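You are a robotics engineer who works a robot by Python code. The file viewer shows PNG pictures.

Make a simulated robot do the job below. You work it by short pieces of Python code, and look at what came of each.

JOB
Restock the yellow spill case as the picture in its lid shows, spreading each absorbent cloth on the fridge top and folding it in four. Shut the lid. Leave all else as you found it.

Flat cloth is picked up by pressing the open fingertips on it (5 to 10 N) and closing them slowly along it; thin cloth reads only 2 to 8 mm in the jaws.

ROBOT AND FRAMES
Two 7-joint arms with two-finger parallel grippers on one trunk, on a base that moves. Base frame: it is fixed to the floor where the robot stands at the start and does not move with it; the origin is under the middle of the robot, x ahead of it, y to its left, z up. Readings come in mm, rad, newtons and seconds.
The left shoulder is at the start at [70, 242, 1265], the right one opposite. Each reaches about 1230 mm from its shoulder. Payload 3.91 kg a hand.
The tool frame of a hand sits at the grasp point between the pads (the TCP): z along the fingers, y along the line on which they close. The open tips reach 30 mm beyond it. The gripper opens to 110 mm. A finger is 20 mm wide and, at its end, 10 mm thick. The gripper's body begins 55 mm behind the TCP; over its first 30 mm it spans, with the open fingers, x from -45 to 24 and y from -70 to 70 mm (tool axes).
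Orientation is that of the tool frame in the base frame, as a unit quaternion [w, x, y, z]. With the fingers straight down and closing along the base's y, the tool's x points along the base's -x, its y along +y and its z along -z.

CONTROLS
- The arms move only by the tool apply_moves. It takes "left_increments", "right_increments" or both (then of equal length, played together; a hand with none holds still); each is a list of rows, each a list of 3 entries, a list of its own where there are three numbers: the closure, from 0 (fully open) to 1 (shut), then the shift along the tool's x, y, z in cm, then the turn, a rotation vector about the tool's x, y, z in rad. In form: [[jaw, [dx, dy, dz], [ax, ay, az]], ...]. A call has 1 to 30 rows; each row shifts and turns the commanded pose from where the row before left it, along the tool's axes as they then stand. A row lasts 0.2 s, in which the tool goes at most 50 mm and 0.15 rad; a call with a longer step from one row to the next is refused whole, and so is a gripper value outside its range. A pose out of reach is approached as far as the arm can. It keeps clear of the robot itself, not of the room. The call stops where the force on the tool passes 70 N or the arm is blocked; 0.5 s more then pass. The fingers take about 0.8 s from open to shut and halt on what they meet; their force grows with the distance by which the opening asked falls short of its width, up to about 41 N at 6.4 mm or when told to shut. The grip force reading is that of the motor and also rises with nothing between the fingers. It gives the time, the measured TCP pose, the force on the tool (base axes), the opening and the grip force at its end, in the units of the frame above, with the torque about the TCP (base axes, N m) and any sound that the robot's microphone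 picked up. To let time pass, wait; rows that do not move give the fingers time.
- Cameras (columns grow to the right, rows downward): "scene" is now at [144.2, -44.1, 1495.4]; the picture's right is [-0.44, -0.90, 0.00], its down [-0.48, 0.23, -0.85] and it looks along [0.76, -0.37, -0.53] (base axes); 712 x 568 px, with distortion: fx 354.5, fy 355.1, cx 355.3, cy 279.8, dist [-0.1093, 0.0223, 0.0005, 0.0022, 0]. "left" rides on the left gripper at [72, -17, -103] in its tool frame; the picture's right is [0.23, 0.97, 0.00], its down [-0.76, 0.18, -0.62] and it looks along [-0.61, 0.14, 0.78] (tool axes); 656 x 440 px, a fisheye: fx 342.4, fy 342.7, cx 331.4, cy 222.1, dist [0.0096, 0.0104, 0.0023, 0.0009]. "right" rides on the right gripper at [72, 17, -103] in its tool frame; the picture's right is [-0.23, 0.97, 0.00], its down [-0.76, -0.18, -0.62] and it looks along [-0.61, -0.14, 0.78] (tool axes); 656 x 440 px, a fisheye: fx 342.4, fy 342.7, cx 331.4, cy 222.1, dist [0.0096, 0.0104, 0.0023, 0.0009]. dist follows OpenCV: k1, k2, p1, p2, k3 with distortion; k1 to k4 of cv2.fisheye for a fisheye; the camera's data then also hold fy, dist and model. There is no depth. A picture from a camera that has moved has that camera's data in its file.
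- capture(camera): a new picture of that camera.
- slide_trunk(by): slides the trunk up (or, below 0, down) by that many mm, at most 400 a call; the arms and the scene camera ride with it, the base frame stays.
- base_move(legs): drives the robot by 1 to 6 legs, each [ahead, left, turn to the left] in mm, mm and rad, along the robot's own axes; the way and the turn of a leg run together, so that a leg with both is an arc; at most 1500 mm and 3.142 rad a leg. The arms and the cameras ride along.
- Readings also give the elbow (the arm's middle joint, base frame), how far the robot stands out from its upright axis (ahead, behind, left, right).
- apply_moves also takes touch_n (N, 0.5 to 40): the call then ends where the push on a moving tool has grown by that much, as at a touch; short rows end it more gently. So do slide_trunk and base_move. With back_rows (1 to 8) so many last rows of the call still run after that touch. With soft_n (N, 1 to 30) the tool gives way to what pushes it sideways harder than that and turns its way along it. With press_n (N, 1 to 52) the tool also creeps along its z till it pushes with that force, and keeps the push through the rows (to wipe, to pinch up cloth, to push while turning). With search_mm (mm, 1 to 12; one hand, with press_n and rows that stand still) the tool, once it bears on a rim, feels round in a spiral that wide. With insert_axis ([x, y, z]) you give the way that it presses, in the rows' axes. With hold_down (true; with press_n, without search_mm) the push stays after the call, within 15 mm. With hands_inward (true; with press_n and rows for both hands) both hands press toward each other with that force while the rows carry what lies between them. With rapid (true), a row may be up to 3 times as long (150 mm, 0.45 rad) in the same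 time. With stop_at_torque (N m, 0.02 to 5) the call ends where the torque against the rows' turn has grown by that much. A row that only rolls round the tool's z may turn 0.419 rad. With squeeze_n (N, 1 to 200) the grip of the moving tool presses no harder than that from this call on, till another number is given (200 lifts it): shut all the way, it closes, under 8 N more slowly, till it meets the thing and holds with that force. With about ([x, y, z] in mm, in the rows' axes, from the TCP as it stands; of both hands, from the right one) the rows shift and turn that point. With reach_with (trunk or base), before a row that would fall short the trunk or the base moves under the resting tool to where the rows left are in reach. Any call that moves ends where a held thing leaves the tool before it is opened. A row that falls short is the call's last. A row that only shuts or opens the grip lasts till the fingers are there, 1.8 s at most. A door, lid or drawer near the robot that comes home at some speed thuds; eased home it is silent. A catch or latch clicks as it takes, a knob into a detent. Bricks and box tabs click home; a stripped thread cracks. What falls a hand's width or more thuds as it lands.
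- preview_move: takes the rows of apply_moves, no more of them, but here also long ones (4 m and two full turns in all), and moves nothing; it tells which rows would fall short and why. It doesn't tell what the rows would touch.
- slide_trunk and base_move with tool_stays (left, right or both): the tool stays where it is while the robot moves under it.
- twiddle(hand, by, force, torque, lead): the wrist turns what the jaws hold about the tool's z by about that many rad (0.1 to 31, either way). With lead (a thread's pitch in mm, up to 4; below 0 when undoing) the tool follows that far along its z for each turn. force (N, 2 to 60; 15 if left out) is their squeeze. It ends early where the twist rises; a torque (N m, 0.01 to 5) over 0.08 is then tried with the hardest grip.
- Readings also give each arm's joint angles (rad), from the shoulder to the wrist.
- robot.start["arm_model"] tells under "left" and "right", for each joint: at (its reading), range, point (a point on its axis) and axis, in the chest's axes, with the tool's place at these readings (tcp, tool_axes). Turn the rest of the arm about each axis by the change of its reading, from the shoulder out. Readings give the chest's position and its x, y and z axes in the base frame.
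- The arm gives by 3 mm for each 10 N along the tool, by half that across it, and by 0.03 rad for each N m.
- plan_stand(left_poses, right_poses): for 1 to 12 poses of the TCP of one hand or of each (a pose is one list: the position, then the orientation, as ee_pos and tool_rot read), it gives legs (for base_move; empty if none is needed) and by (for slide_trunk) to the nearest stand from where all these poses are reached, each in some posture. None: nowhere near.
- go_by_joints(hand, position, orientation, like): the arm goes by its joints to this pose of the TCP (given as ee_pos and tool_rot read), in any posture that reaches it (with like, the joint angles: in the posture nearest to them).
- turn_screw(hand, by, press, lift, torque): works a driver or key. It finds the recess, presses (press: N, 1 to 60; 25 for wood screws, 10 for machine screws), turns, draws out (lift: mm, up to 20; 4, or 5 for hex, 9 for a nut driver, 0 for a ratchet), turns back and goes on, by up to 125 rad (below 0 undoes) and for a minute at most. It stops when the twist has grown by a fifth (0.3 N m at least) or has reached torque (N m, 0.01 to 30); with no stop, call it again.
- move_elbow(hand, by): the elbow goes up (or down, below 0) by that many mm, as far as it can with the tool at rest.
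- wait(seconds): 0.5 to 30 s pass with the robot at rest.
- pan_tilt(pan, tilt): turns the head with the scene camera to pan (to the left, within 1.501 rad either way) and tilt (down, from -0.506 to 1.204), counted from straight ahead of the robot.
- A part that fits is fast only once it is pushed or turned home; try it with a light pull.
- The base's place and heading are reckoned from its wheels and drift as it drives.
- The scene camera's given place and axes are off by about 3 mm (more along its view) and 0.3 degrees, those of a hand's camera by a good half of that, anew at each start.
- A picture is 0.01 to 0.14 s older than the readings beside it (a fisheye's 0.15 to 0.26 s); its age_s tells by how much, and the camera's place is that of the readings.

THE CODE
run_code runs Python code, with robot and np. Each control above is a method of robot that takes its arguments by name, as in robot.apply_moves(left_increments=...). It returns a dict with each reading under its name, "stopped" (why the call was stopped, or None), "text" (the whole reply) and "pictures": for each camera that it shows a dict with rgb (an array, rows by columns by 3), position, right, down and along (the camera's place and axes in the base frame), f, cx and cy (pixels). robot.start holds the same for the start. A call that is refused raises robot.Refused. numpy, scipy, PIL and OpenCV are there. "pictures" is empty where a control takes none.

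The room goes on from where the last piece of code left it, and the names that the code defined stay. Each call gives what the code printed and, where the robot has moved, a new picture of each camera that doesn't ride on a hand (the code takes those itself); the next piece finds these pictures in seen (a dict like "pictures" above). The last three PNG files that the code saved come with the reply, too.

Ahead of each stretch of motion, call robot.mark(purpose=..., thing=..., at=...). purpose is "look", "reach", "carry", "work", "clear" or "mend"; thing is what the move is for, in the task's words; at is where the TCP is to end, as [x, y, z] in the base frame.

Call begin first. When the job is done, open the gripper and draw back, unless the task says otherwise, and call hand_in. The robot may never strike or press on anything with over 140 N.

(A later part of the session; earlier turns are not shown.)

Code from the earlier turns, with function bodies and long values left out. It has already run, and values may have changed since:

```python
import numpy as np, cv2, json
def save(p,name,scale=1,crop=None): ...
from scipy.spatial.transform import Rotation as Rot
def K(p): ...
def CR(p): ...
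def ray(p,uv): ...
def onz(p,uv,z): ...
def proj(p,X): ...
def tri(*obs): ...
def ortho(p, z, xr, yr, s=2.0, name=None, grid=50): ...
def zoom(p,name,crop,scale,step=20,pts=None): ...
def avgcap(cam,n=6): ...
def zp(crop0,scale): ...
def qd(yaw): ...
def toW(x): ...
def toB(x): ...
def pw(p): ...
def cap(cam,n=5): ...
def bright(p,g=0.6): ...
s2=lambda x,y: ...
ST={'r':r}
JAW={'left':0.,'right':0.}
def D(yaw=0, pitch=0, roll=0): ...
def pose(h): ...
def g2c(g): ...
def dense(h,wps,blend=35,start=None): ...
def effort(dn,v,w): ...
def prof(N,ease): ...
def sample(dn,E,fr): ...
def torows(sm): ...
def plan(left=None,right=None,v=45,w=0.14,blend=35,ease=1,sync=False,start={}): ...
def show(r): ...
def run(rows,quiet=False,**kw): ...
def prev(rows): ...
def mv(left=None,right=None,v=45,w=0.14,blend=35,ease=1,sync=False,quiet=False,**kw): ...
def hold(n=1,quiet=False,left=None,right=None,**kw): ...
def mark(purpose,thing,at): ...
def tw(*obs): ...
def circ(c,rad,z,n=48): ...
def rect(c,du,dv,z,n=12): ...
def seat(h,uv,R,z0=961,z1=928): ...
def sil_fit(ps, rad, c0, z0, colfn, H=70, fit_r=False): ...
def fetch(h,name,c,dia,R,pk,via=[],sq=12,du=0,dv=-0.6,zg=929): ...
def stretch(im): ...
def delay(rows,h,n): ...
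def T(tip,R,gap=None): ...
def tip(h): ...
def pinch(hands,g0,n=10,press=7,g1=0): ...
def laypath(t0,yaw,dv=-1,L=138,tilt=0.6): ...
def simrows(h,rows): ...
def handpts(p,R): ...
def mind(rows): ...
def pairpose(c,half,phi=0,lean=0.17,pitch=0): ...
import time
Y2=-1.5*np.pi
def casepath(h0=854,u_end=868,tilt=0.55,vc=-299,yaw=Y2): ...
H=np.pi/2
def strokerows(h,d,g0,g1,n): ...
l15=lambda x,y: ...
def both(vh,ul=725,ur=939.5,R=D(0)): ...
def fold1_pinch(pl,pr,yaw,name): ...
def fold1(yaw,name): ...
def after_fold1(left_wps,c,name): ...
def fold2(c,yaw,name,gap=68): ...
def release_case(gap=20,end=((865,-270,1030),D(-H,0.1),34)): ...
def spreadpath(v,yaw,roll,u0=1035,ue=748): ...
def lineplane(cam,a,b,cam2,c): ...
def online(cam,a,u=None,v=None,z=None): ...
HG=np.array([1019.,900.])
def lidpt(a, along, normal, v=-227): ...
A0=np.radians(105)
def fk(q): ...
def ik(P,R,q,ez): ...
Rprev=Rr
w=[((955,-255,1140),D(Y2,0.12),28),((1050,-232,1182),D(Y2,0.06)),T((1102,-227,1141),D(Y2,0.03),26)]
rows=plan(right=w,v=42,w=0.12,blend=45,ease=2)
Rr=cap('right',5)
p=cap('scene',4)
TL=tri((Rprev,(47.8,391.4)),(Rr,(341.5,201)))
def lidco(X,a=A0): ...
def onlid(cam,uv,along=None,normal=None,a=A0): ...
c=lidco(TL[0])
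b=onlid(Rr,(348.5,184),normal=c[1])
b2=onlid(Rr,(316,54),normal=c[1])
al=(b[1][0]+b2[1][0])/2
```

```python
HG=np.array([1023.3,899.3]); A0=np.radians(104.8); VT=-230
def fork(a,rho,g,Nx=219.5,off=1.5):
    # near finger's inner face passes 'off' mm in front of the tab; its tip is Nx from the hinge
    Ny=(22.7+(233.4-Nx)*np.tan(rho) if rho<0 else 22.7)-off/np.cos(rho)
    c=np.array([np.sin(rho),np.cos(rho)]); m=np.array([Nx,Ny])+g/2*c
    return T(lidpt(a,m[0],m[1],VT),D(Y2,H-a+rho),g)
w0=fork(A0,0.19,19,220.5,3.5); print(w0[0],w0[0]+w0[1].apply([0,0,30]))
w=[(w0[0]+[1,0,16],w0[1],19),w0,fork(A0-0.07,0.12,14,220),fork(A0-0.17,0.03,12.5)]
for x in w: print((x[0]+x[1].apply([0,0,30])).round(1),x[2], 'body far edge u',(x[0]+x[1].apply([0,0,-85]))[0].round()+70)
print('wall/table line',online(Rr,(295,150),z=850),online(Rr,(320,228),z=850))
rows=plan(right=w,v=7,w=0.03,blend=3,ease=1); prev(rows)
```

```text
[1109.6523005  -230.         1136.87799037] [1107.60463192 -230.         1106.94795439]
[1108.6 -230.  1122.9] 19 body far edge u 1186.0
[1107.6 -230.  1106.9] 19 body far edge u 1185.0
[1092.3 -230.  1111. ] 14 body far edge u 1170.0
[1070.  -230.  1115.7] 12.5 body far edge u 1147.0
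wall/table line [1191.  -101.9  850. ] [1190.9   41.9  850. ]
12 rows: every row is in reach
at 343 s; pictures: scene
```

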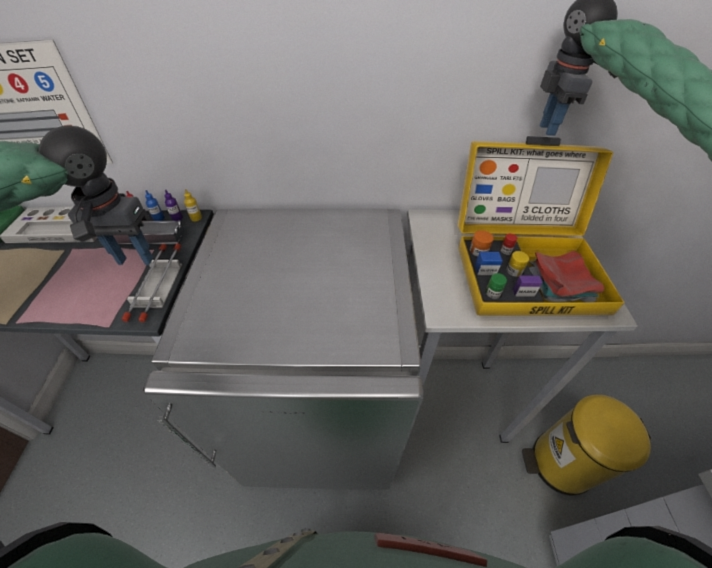

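```python
w0=fork(A0,0.22,19,221,3.5)
mark('reach','lid of the spill case',w0[0])
r=mv(right=[(w0[0]+[0.5,0,17],w0[1],19),w0],v=9,w=0.04,blend=6,touch_n=6)
if not r['stopped']:
    Ra=cap('right',2)
    w=[fork(A0-0.04,0.18,14,220.5,2),fork(A0-0.12,0.10,14,220,2.5),fork(A0-0.2,0.03,14,219.5,2.5)]
    mark('work','lid of the spill case',w[-1][0])
    r=mv(right=w,v=7,w=0.04,blend=5,touch_n=7)
    Rr=cap('right',3); p=cap('scene',3)
    save(bright(Ra),'ra.png',1.3); save(bright(Rr),'r.png',1.3)
    zoom(bright(p),'z.png',(440,70,660,340),4,step=10)
```

```text
t 345.4 stopped: None
  left [ 798.6  620.5 1048.7] rot [-0.006 -0.004 -0.001] F [-0.4  0.4  0.7] gap 45.2 grip 0.0 q [ 1.86  1.34 -1.93  2.17 -1.57  1.46 -2.32] elb [ 422.  958. 1296.]
  right [1108.8 -229.9 1137.7] rot [0.031 0.037 1.567] F [ 0.2 -0.4 -0.2] gap 18.0 grip 0.2 q [ 1.43  0.83 -1.19  1.34 -1.72  1.85  2.05] elb [ 657. -420. 1221.]
  > right joints allow a turn about the tool's z of: [0.873, -4.887]
t 347.8 stopped: None
  left [ 798.6  620.3 1048.8] rot [-0.006 -0.004 -0.001] F [-0.5  0.2  0.8] gap 45.2 grip 0.0 q [ 1.86  1.34 -1.93  2.17 -1.57  1.46 -2.32] elb [ 422.  958. 1296.]
  right [1064.1 -230.3 1146.8] rot [0.023 0.021 1.575] F [ 0.7 -0.2  0. ] gap 14.1 grip 0.7 q [ 1.4   0.91 -1.16  1.49 -1.69  1.85  2.11] elb [ 626. -450. 1219.]
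  > right joints allow a turn about the tool's z of: [0.873, -5.061]
at 348 s; pictures: scene, ra.png, r.png, z.png
```

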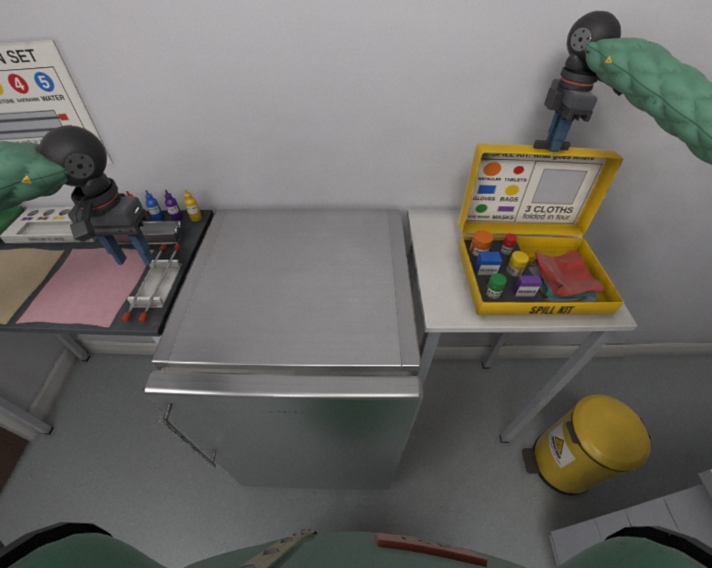

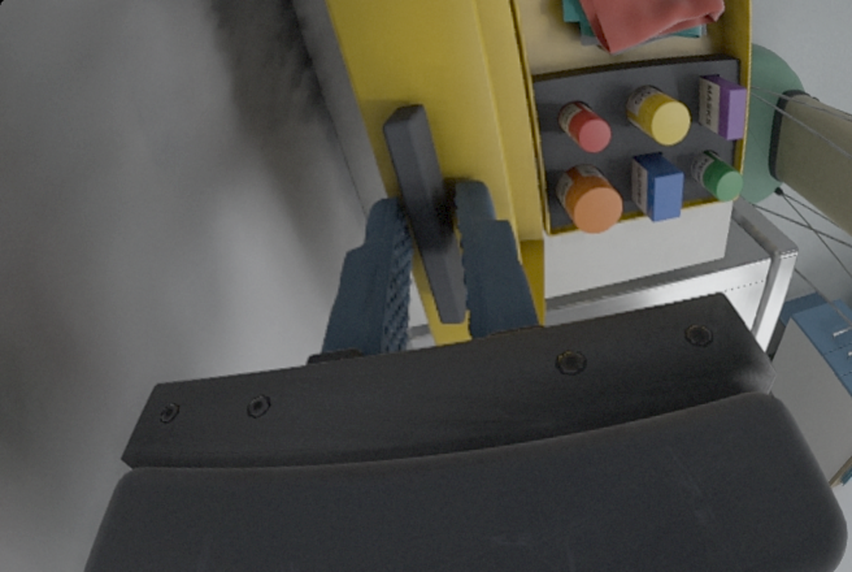

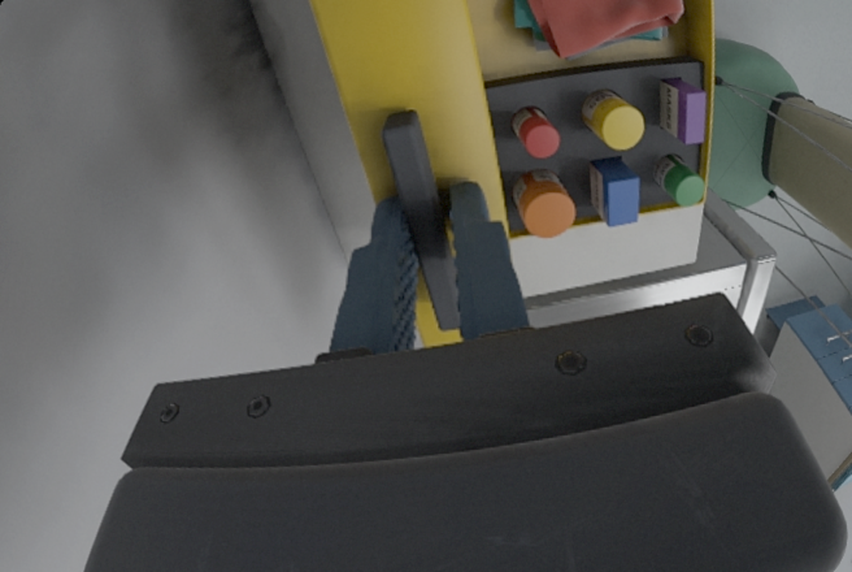

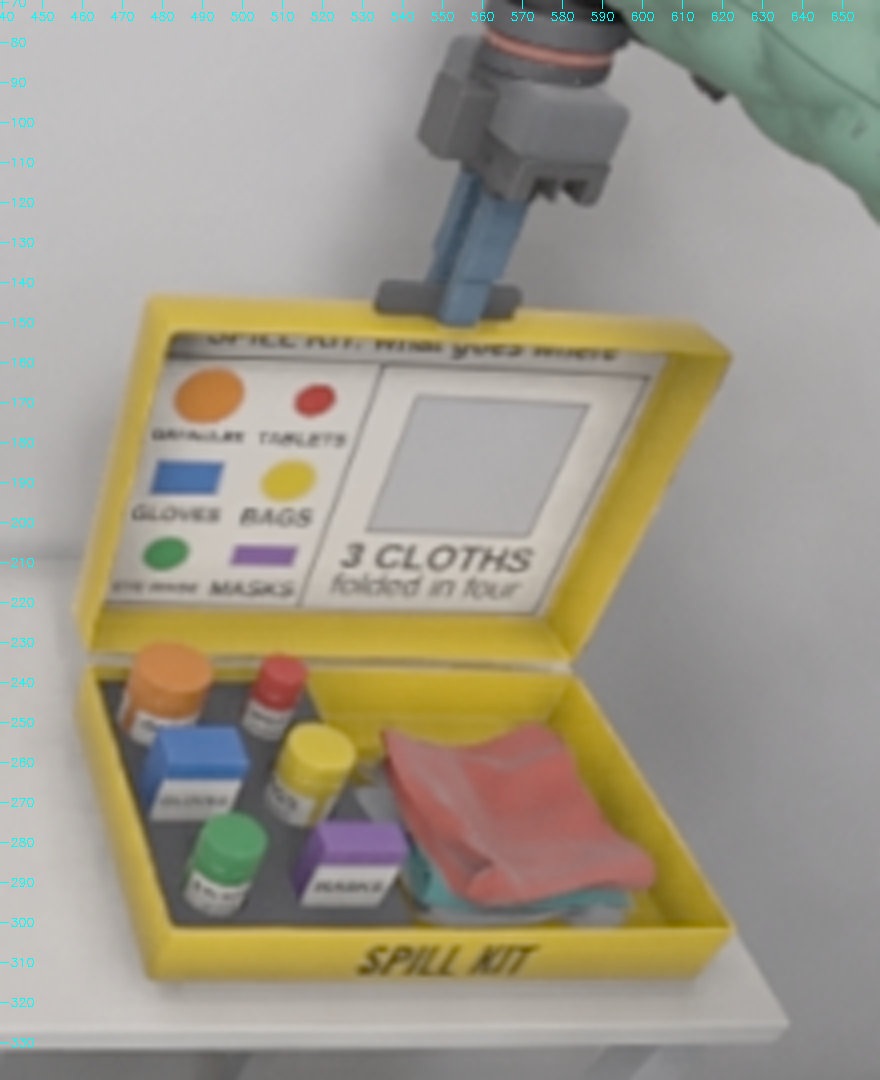

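```python
w=[fork(a,0.0,14,219.5,2.0) for a in np.radians(np.linspace(88,45,10))]
mark('work','lid of the spill case',w[-1][0])
rows=plan(right=w,v=18,w=0.08,blend=5,ease=2); prev(rows)
r=run(rows)
time.sleep(0.3)
Rr=cap('right',3); p=cap('scene',3)
zoom(bright(Rr,0.5),'zr.png',(230,30,430,280),4,step=20)
zoom(bright(p),'z.png',(440,100,712,340),4,step=10)
print(r['right_ft_force'],r['right_wrist_torque'])
```

```text
14 rows: every row is in reach
t 351.2 stopped: None
  left [ 798.7  619.7 1048.9] rot [-0.006 -0.004 -0.001] F [-0.3  0.3  0.5] gap 45.2 grip 0.0 q [ 1.85  1.33 -1.93  2.17 -1.57  1.45 -2.32] elb [ 425.  958. 1297.]
  right [ 865.9 -230.6 1094.2] rot [-0.612 -0.612  1.478] F [-0.4  0.6 -0.6] gap 14.2 grip 0.6 q [ 1.09  1.45 -1.13  2.3  -2.28  1.08  2.58] elb [ 364. -577. 1233.]
  > right joints allow a turn about the tool's z of: [0.349, -5.585]
[-0.3, 0.6, -0.6] [-0.02, 0.04, -0.03]
at 351 s; pictures: scene, zr.png, z.png
```

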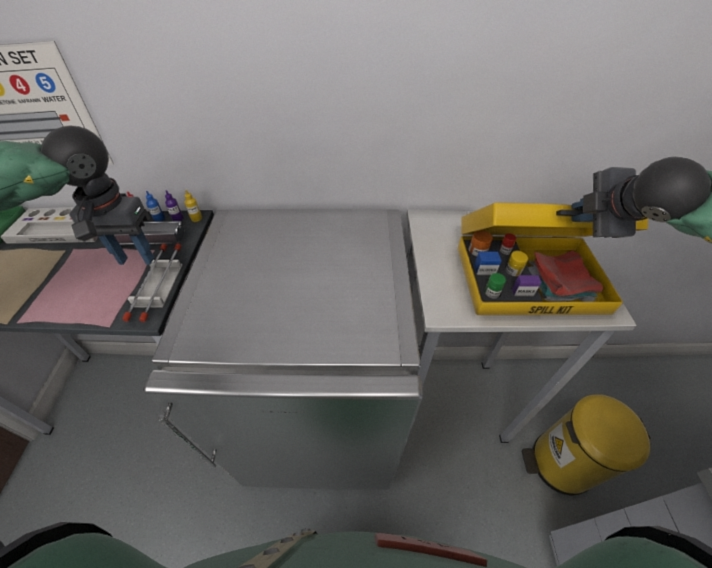

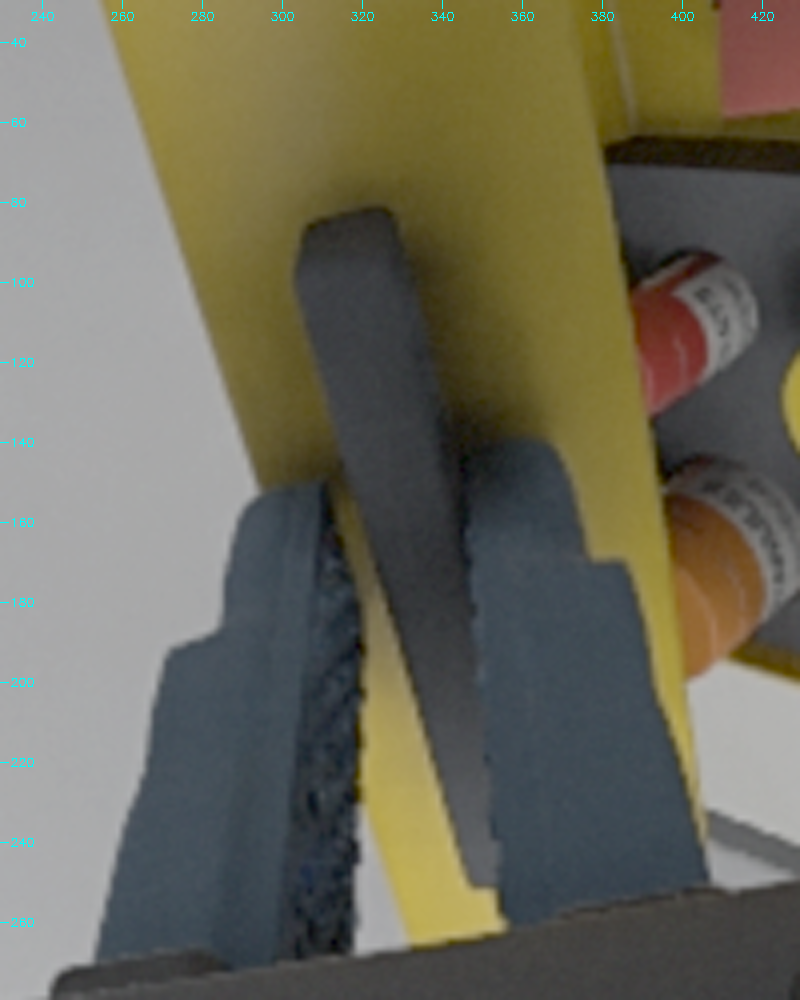

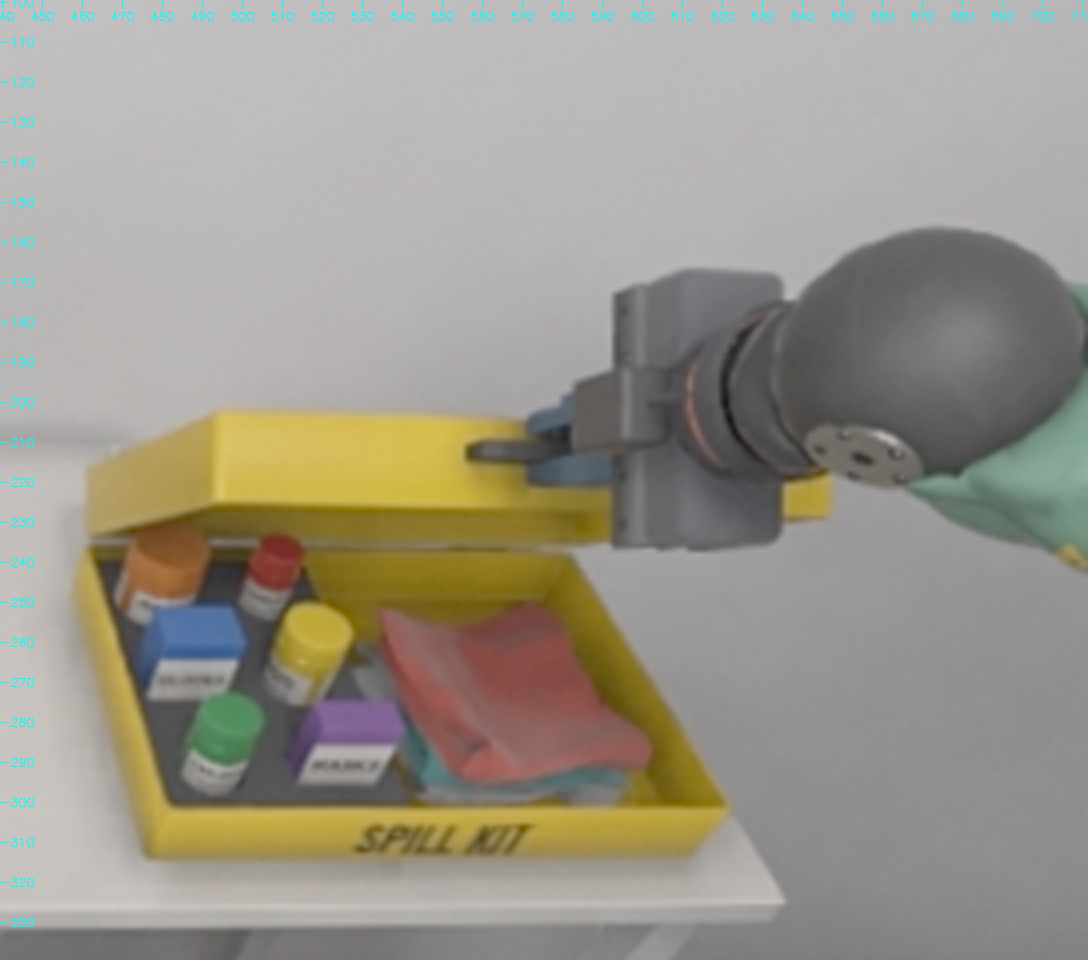

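```python
w=[]
for ad,g in ((41,26),(37,36),(33,42),(27,42),(21,42),(15,42),(9,42),(3.5,42)):
    a=np.radians(ad); pit=min(H-a,0.95)
    w.append(fork(a,pit-(H-a),g,220.0,0.5))
rows=plan(right=w,v=14,w=0.06,blend=5,ease=2); prev(rows)
end=fork(0,0.95-H,42,220.0,0.5)
print(w[-1][0],end[0])
prev(plan(right=w+[(end[0]+[0,0,-12],end[1],42)],v=14,w=0.06,blend=5,ease=2))
mark('work','lid of the spill case',end[0])
r=run(rows)
Rr=cap('right',3); p=cap('scene',3)
save(bright(Rr),'r.png',1.5)
zoom(bright(p),'z.png',(440,180,712,380),4,step=10)
```

```text
15 rows: every row is in reach
[ 792.36045955 -230.          960.9515758 ] [ 791.11287974 -230.          946.33502712]
16 rows: every row is in reach
t 356.8 stopped: stopped in row 5 (right hand): the arm was blocked (forearm on something outside); the commanded pose is now the measured one
  left [ 798.3  621.1 1048.4] rot [-0.006 -0.004 -0.001] F [-0.4  0.4  0.3] gap 45.2 grip 0.0 q [ 1.85  1.33 -1.93  2.16 -1.57  1.45 -2.32] elb [ 425.  958. 1297.]
  right [ 843.6 -229.2 1079. ] rot [-0.741 -0.725  1.446] F [-0.6  0.2 -0.8] gap 42.6 grip 0.4 q [ 0.06  0.95  0.07  2.37 -2.52  1.33  2.18] elb [ 327. -486.  954.]
  > right joints allow a turn about the tool's z of: [1.745, -5.585]
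  > the right forearm leant on something, up to 36 N
  > stops so far: 1
  > stopped in row 5 (right hand): the arm was blocked (forearm on something outside); the commanded pose is now the measured one
at 357 s; pictures: scene, r.png, z.png
```

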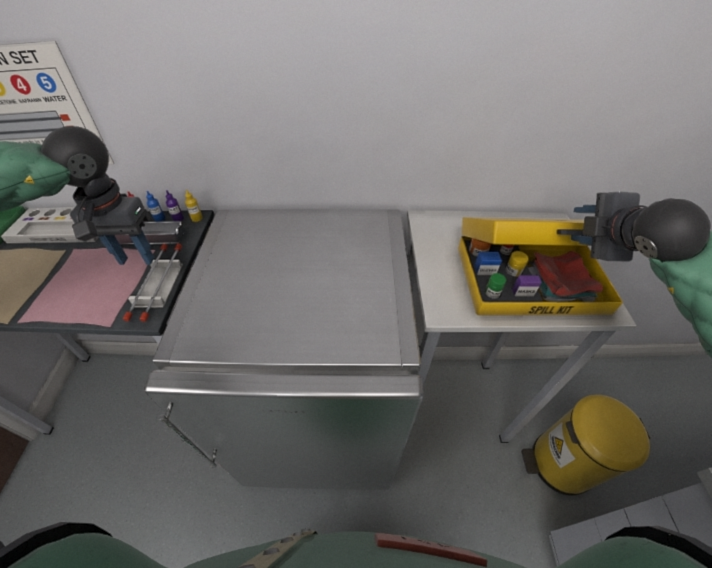

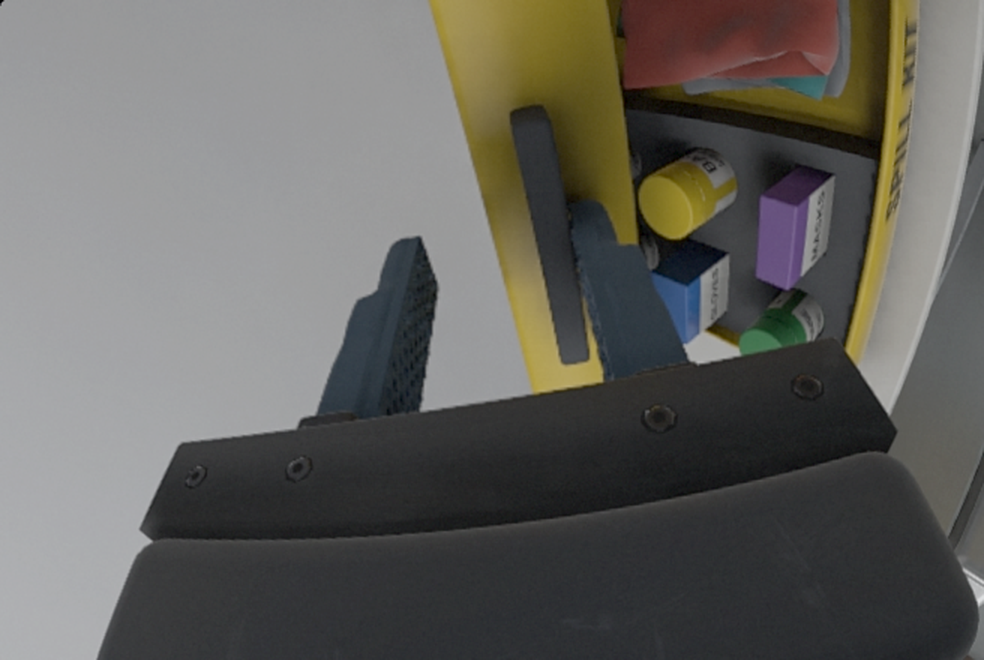

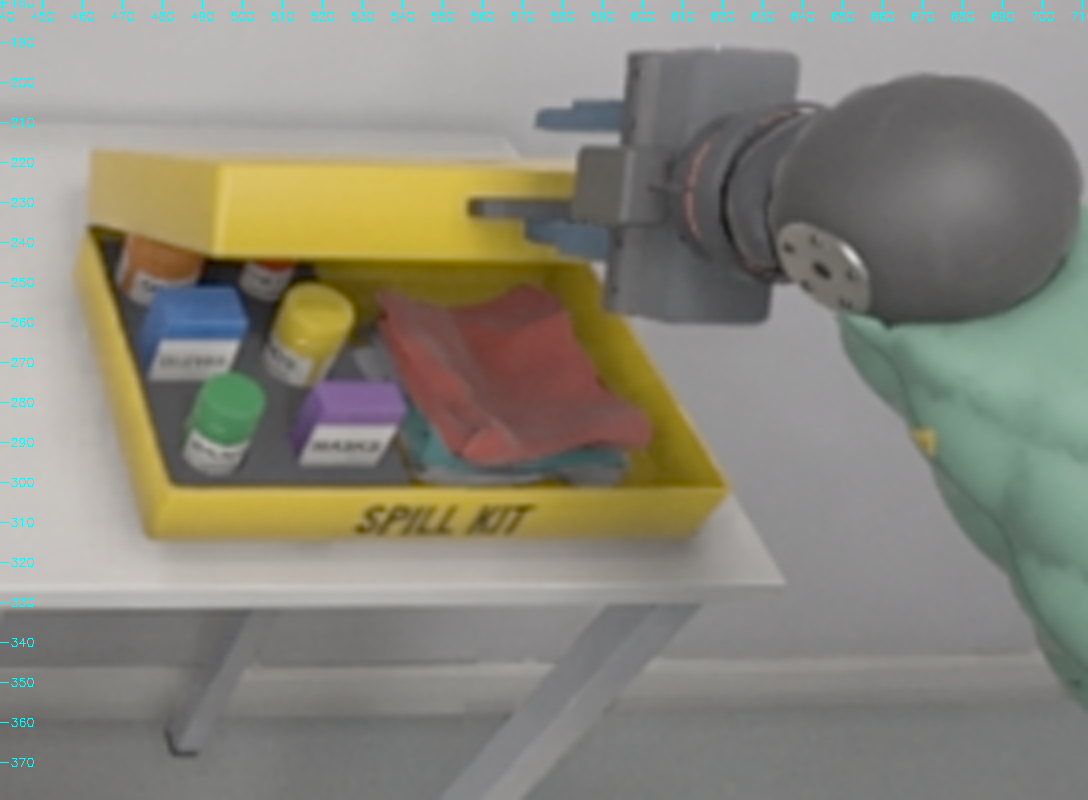

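```python
print(r['text'])
mark('mend','see what the right forearm touched',pose('right')[0])
r=robot.pan_tilt(pan=-1.35,tilt=0.85); ST['r']=r
print(r['text'][:1200])
p=cap('scene',3); save(bright(p,0.8),'sc.png',1.6)
from PIL import Image
Image.fromarray(robot.start['pictures']['scene']['rgb']).save('st.png')
```

```text
time_s: 356.8
left_ee_pos: [856.9, 537.4, 1048.4]
left_tool_rot: [0.002, 0.051, 0.999, -0.003]
left_ft_force: [-0.4, 0.4, 0.3]
left_wrist_torque: [-0.05, -0.05, 0.0]
left_finger_gap: 45.2
left_finger_force: 0.0
left_joint angles: [1.852, 1.33, -1.932, 2.164, -1.567, 1.452, -2.323]
left_elbow: [519.0, 910.0, 1297.0]
right_ee_pos: [816.2, -313.1, 1079.0]
right_tool_rot: [0.3, -0.599, 0.661, -0.339]
right_ft_force: [-0.6, 0.3, -0.8]
right_wrist_torque: [-0.02, 0.04, -0.06]
right_finger_gap: 42.6
right_finger_force: 0.4
right_joint angles: [0.063, 0.948, 0.073, 2.374, -2.519, 1.332, 2.178]
right_elbow: [276.0, -516.0, 954.0]
right joints allow a turn about the tool's z of: [1.745, -5.585]
the right forearm leant on something, up to 36 N
trunk travel left (down, up): [-710.0, 230.0]
robot x, y, heading: [219.1, 176.0, -0.101]
stands out: [690.0, 270.0, 850.0, 780.0]
chest position: [223.3, 177.5, 1263.9]
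chest axes: [[0.9952, -0.0974, -0.0054], [0.0974, 0.9952, -0.0012], [0.0055, 0.0006, 1.0]]
head pan, tilt: [0.0, 0.819]
stops so far: 1
stopped in row 5 (right hand): the arm was blocked (forearm on something outside); the commanded pose is now the measured one
time_s: 358.7
left_ee_pos: [857.0, 536.5, 1048.8]
left_tool_rot: [0.002, 0.051, 0.999, -0.003]
left_ft_force: [-0.4, 0.3, 0.2]
left_wrist_torque: [-0.04, -0.06, 0.0]
left_finger_gap: 45.2
left_finger_force: 0.2
left_joint angles: [1.852, 1.33, -1.93, 2.164, -1.567, 1.452, -2.323]
left_elbow: [519.0, 910.0, 1297.0]
right_ee_pos: [816.5, -313.8, 1078.7]
right_tool_rot: [0.301, -0.598, 0.661, -0.338]
right_ft_force: [0.0, 0.7, -1.0]
right_wrist_torque: [0.0, 0.02, -0.06]
right_finger_gap: 42.6
right_finger_force: 0.4
right_joint angles: [0.063, 0.949, 0.072, 2.374, -2.519, 1.33, 2.182]
right_elbow: [276.0, -516.0, 955.0]
the right forearm leant on something, up to 8 N
trunk travel left (down, up): [-710.0, 230.0]
robot x, y, heading: [219.2, 175.9, -0.101]
stands out: [690.0, 270.0, 850.0, 780.0]
chest position: [223.7, 176.3, 1264.0]
chest axes: [[0.9952, -0.0974, -0.0058], [0.0974, 0.9952, -0.0004], [0.0058, -0.0002, 1.0]]
head pan, tilt: [-1.347, 0.85]
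stops so far: 1
at 359 s; pictures: scene, sc.png, st.png
```

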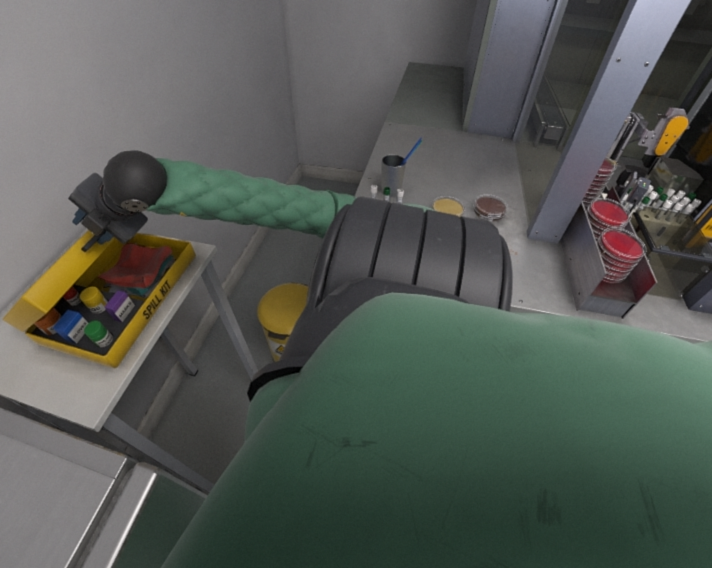

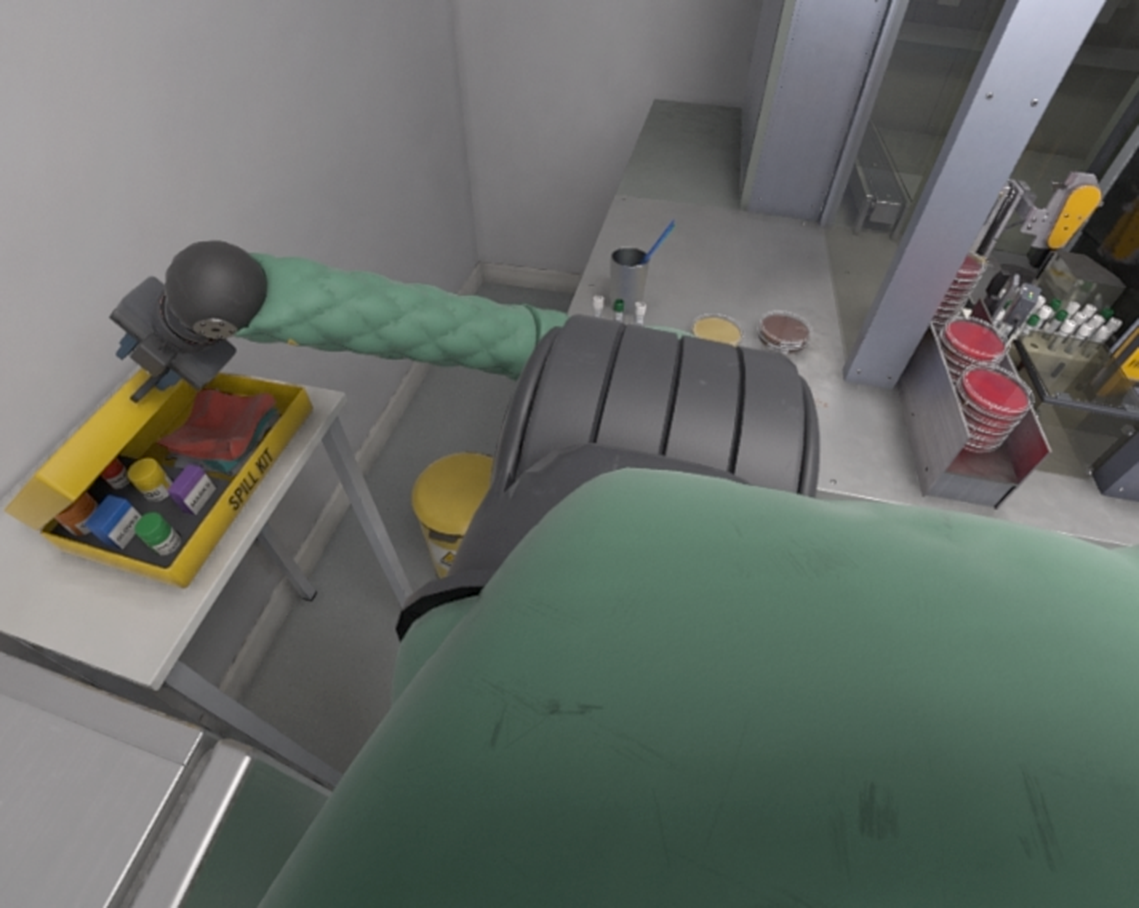

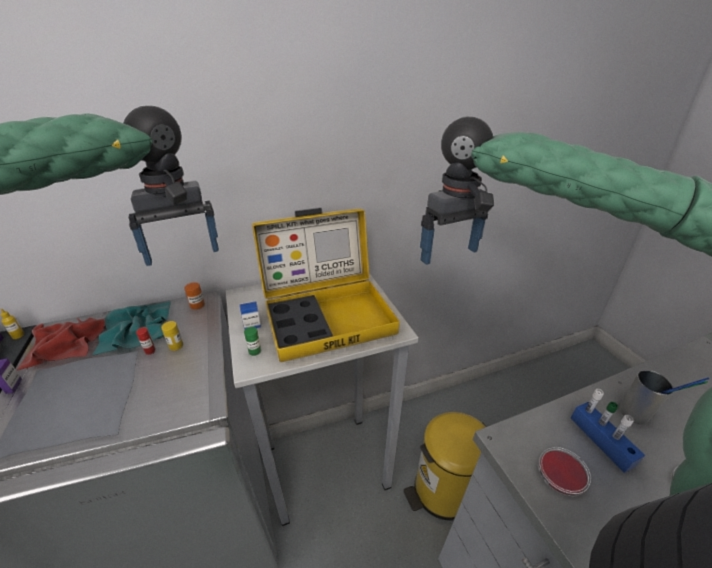

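```python
S0=dict(robot.start['pictures']['scene'])
for k in ('position','right','down','along'): S0[k]=toW(S0[k])
Pn=p
print('cup rim',tri((S0,(655,381)),(Pn,(629/1.6,256/1.6))))
print('tube1',tri((S0,(599,392)),(Pn,(598/1.6,298/1.6))),'tube2',tri((S0,(613,405)),(Pn,(619/1.6,303/1.6))),'tube3',tri((S0,(628,418)),(Pn,(641/1.6,305/1.6))))
for z in (880,900):
    print(z,'corner',online(S0,(475,433),z=z),'edge',online(S0,(580,568),z=z),'edge2',online(S0,(712,333),z=z),'dish',online(S0,(564,470),z=z+14),'rack',online(S0,(578,412),z=z+25),online(S0,(636,458),z=z+25))
zoom(bright(S0,0.8),'z0.png',(450,330,712,568),4,step=20)
zoom(bright(Pn,0.8),'z1.png',(330,110,530,260),5,step=20)
```

```text
cup rim (array([ 367.4, -764.4,  963.6]), [1.2, 1.2])
tube1 (array([ 395.4, -628. ,  962.2]), [1.3, 1.3]) tube2 (array([ 362.7, -630.9,  957.3]), [0.2, 0.2]) tube3 (array([ 327.5, -623.5,  964.4]), [0.2, 0.2])
880 corner [ 454.1 -392.4  880. ] edge [ 196.3 -402.6  880. ] edge2 [  450.2 -1224.9   880. ] dish [ 321.2 -488.5  894. ] rack [ 400.5 -603.8  905. ] [ 280.4 -623.3  905. ]
900 corner [ 444.1 -380.6  900. ] edge [ 194.8 -390.5  900. ] edge2 [  440.4 -1186.    900. ] dish [ 315.4 -473.2  914. ] rack [ 392.  -584.3  925. ] [ 275.9 -603.2  925. ]
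at 359 s; pictures: z0.png, z1.png
```

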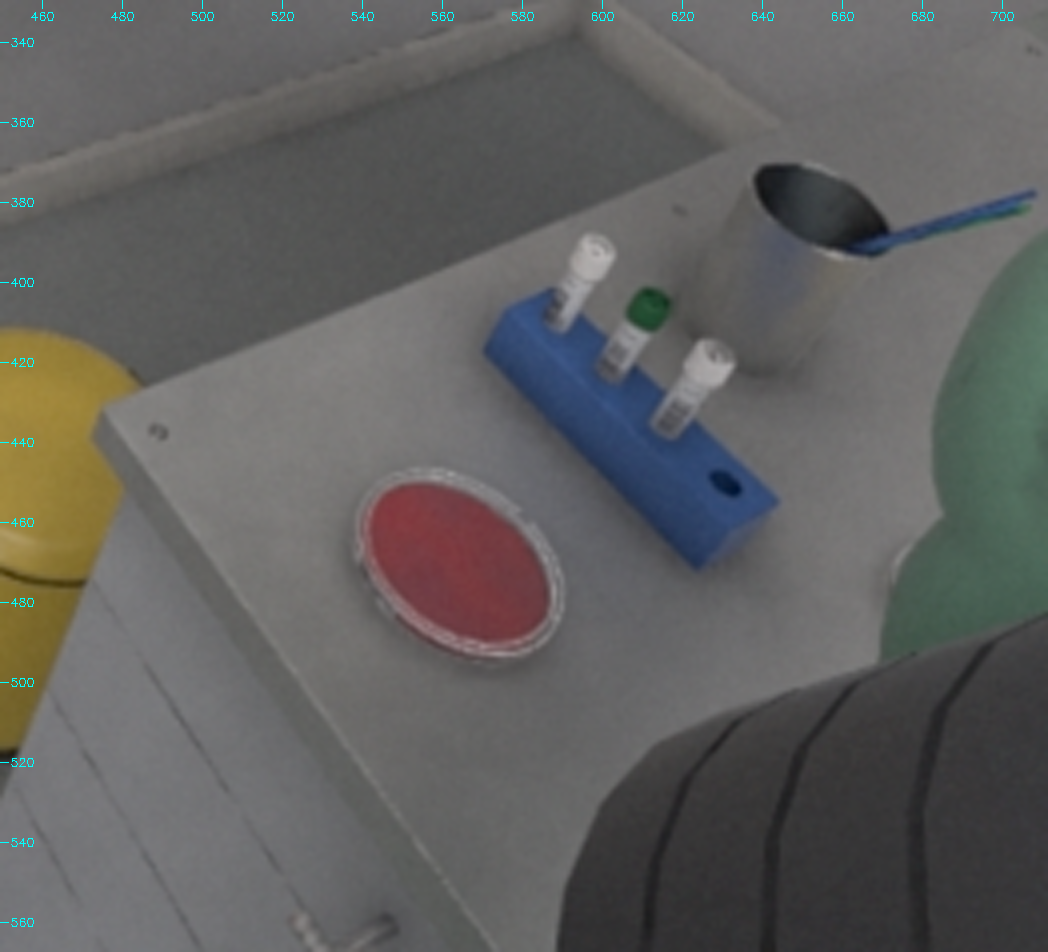

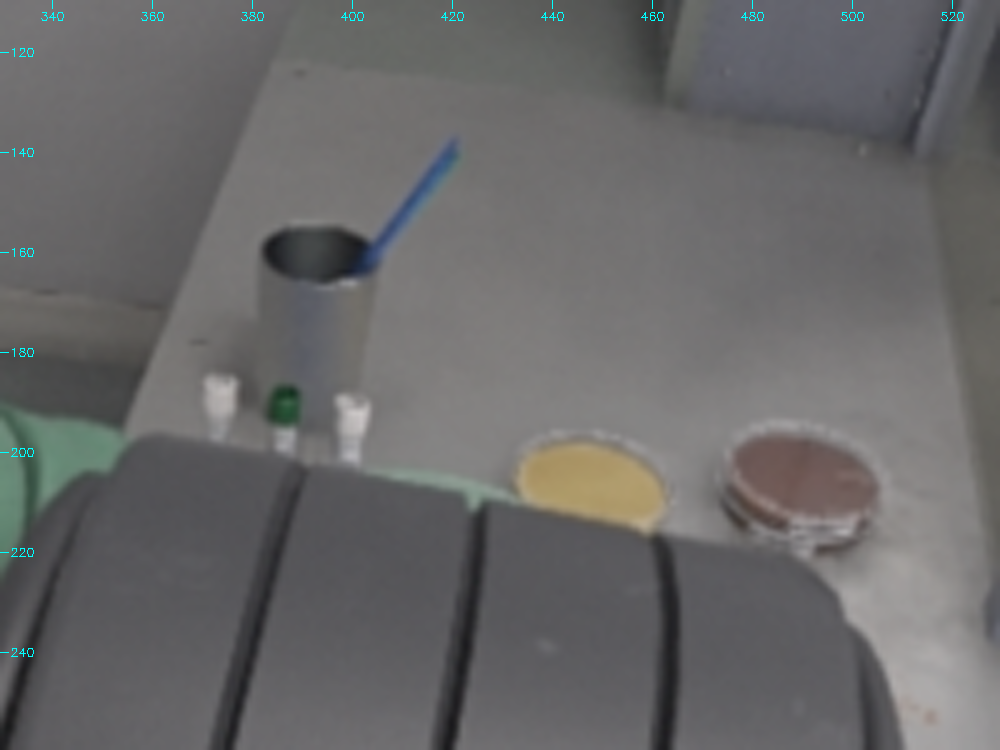

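```python
mark('mend','lift the right elbow off the bench',pose('right')[0])
r=robot.move_elbow(hand='right',by=270); ST['r']=r; show(r); print(r['text'][-500:])
p=cap('scene',4); save(bright(p,0.8),'sc.png',1.6)
Rr=cap('right',2); save(bright(Rr),'r.png',1.2)
```

```text
t 361.4 stopped: None
  left [ 798.6  619.6 1049.1] rot [-0.006 -0.004 -0.001] F [-0.5  0.4  0.4] gap 45.2 grip 0.0 q [ 1.85  1.33 -1.93  2.17 -1.57  1.45 -2.32] elb [ 425.  958. 1297.]
  right [ 844.1 -230.3 1078.3] rot [-0.738 -0.728  1.445] F [ 0.3  0.1 -1.3] gap 42.5 grip 0.8 q [ 0.57  1.49 -0.72  2.37 -2.55  0.98  2.71] elb [ 329. -582. 1224.]
  > stops so far: 1
ht_wrist_torque: [-0.02, 0.0, -0.06]
right_finger_gap: 42.5
right_finger_force: 0.8
right_joint angles: [0.574, 1.492, -0.716, 2.374, -2.552, 0.983, 2.712]
right_elbow: [269.0, -612.0, 1224.0]
trunk travel left (down, up): [-710.0, 230.0]
robot x, y, heading: [219.2, 175.9, -0.101]
stands out: [690.0, 270.0, 850.0, 870.0]
chest position: [223.7, 175.7, 1263.8]
chest axes: [[0.9952, -0.0974, -0.0059], [0.0974, 0.9952, 0.0001], [0.0058, -0.0007, 1.0]]
head pan, tilt: [-1.347, 0.85]
stops so far: 1
at 361 s; pictures: scene, sc.png, r.png
```

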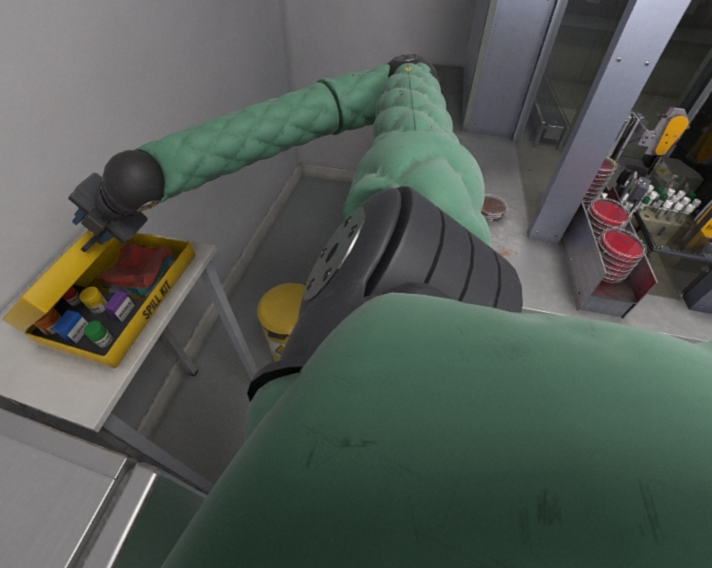

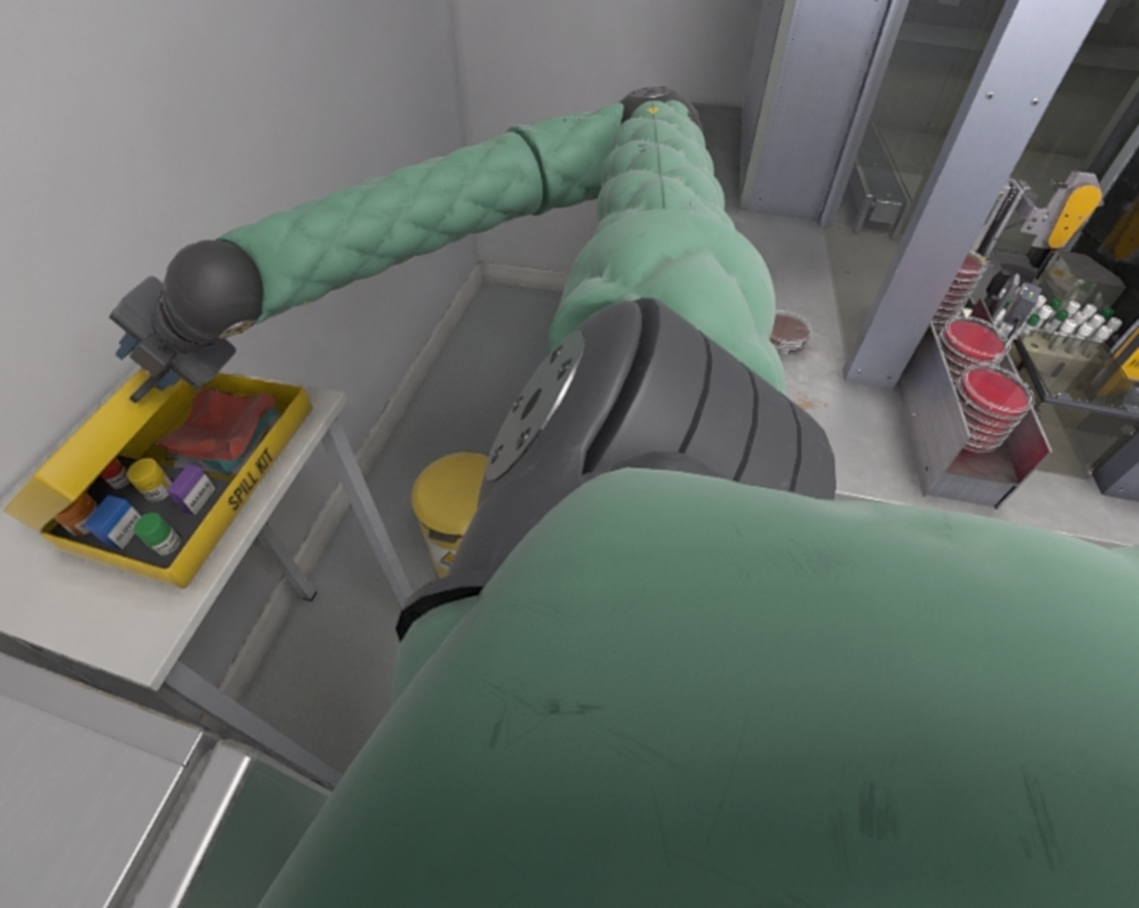

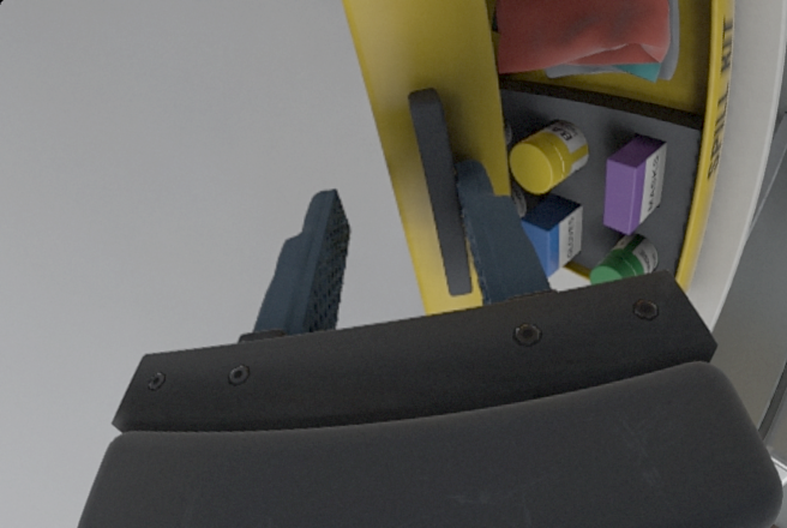

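```python
q0=np.array(ST['r']['right_joint angles'])
Pm,Rm=pose('right'); Pf,Rf,_=fk(q0); off=Pf-Pm; print(off)
for pend in (0.45,0.6,0.75,0.95):
  for phi in (0,-0.25):
    q=q0.copy(); out=[]
    for ad in (35,28,20,10,0):
        a=np.radians(ad); pit=np.interp(ad,[0,38],[pend,0.95]); w_=fork(a,pit-(H-a),60,221,0.5)
        R=w_[1]*Rot.from_euler('y',phi*(38-ad)/38)
        q=ik(w_[0]+off,R,q,1224); out.append(q)
    out=np.array(out); print(pend,phi,'q4',out[:,3].round(2),'q5',out[:,4].round(2),'q6',out[:,5].round(2),'q7',out[:,6].round(2))
pv=robot.preview_move(right_increments=[[JAW['right'],[0,0,0.1],[0,0,0]]]); print({k:v for k,v in pv.items() if k!='pictures'})
print(tip('right'), lidco(tip('right'),np.radians(38)))
```

```text
[-9.0803379   3.79604367  5.88713385]
0.45 0 q4 [2.36 2.36 2.35 2.31 2.25] q5 [-2.47 -2.4  -2.33 -2.26 -2.19] q6 [1.01 1.04 1.06 1.09 1.09] q7 [2.67 2.63 2.6  2.58 2.56]
0.45 -0.25 q4 [2.36 2.35 2.33 2.28 2.2 ] q5 [-2.45 -2.35 -2.23 -2.08 -1.94] q6 [0.98 0.96 0.93 0.9  0.86] q7 [2.65 2.58 2.51 2.41 2.32]
0.6 0 q4 [2.36 2.37 2.37 2.35 2.3 ] q5 [-2.49 -2.46 -2.43 -2.4  -2.38] q6 [1.   1.01 1.02 1.02 1.01] q7 [2.68 2.66 2.65 2.65 2.65]
0.6 -0.25 q4 [2.36 2.36 2.35 2.31 2.25] q5 [-2.47 -2.4  -2.33 -2.23 -2.12] q6 [0.98 0.93 0.88 0.82 0.75] q7 [2.66 2.61 2.56 2.48 2.4 ]
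0.75 0 q4 [2.36 2.38 2.39 2.38 2.35] q5 [-2.5  -2.52 -2.54 -2.57 -2.6 ] q6 [0.99 0.99 0.98 0.96 0.94] q7 [2.69 2.7  2.71 2.74 2.77]
0.75 -0.25 q4 [2.36 2.37 2.37 2.34 2.29] q5 [-2.49 -2.46 -2.43 -2.4  -2.35] q6 [0.97 0.91 0.83 0.74 0.64] q7 [2.67 2.65 2.62 2.57 2.52]
0.95 0 q4 [2.37 2.39 2.41 2.41 2.39] q5 [-2.53 -2.6  -2.69 -2.82 -2.95] q6 [0.98 0.96 0.93 0.9  0.87] q7 [2.7  2.74 2.8  2.89 2.99]
0.95 -0.25 q4 [2.37 2.38 2.39 2.37 2.33] q5 [-2.51 -2.55 -2.6  -2.68 -2.78] q6 [0.96 0.88 0.78 0.65 0.52] q7 [2.69 2.7  2.71 2.75 2.81]
{'stopped': None, 'text': 'every row is in reach', 'every row is in reach': ''}
[ 868.33914242 -230.42792019 1060.59844802] [ 221.4   31.7 -230.4]
at 361 s; pictures: scene
```

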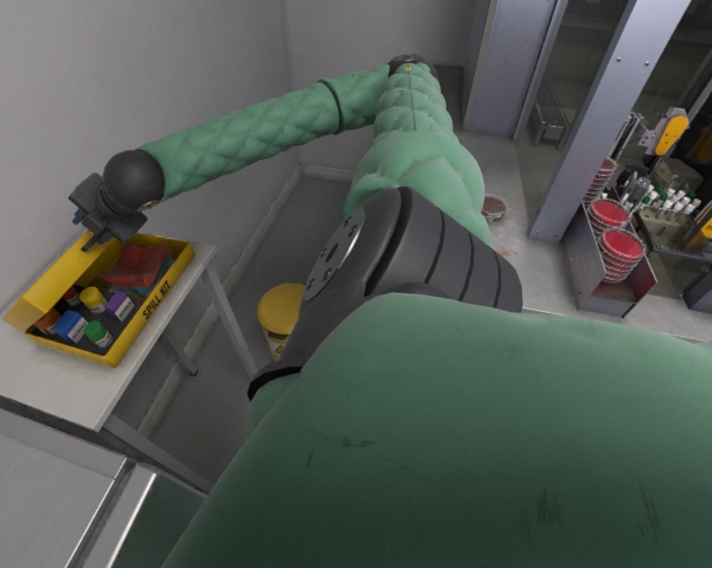

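```python
def fk2(ad,pit,g,phi,Nx=221.5):
    a=np.radians(ad); w_=fork(a,pit-(H-a),g,Nx,0.0)
    t=w_[0]+w_[1].apply([0,0,30]); return T(t,w_[1]*Rot.from_euler('y',phi),g)
w1=[fk2(33,0.90,56,-0.03,221),fk2(30,0.83,70,-0.06,221),fk2(26,0.76,74,-0.09)]
rows=plan(right=w1,v=12,w=0.05,blend=4,ease=1); prev(rows)
mark('work','lid of the spill case',fk2(0,0.6,74,-0.15)[0])
r=run(rows)
if not r['stopped'] and r['right_elbow'][2]>1170:
    w2=[fk2(21,0.70,74,-0.12),fk2(15,0.65,74,-0.14),fk2(9,0.62,74,-0.15),fk2(3,0.6,74,-0.15)]
    rows=plan(right=w2,v=13,w=0.05,blend=4,ease=2); prev(rows)
    r=run(rows)
Rr=cap('right',3); p=cap('scene',3)
save(bright(Rr),'r.png',1.5)
zoom(bright(p),'z.png',(0,170,260,430),4,step=20)
```

```text
6 rows: every row is in reach
t 363.7 stopped: None
  left [ 798.6  619.5 1049.1] rot [-0.006 -0.004 -0.001] F [-0.6  0.4  0.5] gap 45.2 grip 0.1 q [ 1.85  1.33 -1.93  2.17 -1.57  1.45 -2.32] elb [ 425.  958. 1297.]
  right [ 838.3 -232.5 1061. ] rot [-0.53  -0.663  1.522] F [-0.1 -0.  -1.2] gap 74.3 grip 0.7 q [ 0.59  1.5  -0.71  2.33 -2.25  0.96  2.53] elb [ 328. -582. 1229.]
  > right joints allow a turn about the tool's z of: [1.745, -5.411]
  > stops so far: 1
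10 rows: every row is in reach
t 366.1 stopped: None
  left [ 798.3  619.4 1049.1] rot [-0.006 -0.004 -0.001] F [-0.6  0.4  0.2] gap 45.2 grip 0.1 q [ 1.85  1.33 -1.93  2.16 -1.57  1.45 -2.32] elb [ 425.  958. 1298.]
  right [ 815.6 -234.5  962.4] rot [-0.358 -0.587  1.56 ] F [-2.9  0.4 -1. ] gap 74.6 grip 1.6 q [ 0.55  1.49 -0.84  2.27 -2.2   0.88  2.47] elb [ 329. -581. 1216.]
  > right joints allow a turn about the tool's z of: [0.524, -5.411]
  > stops so far: 1
at 366 s; pictures: scene, r.png, z.png
```

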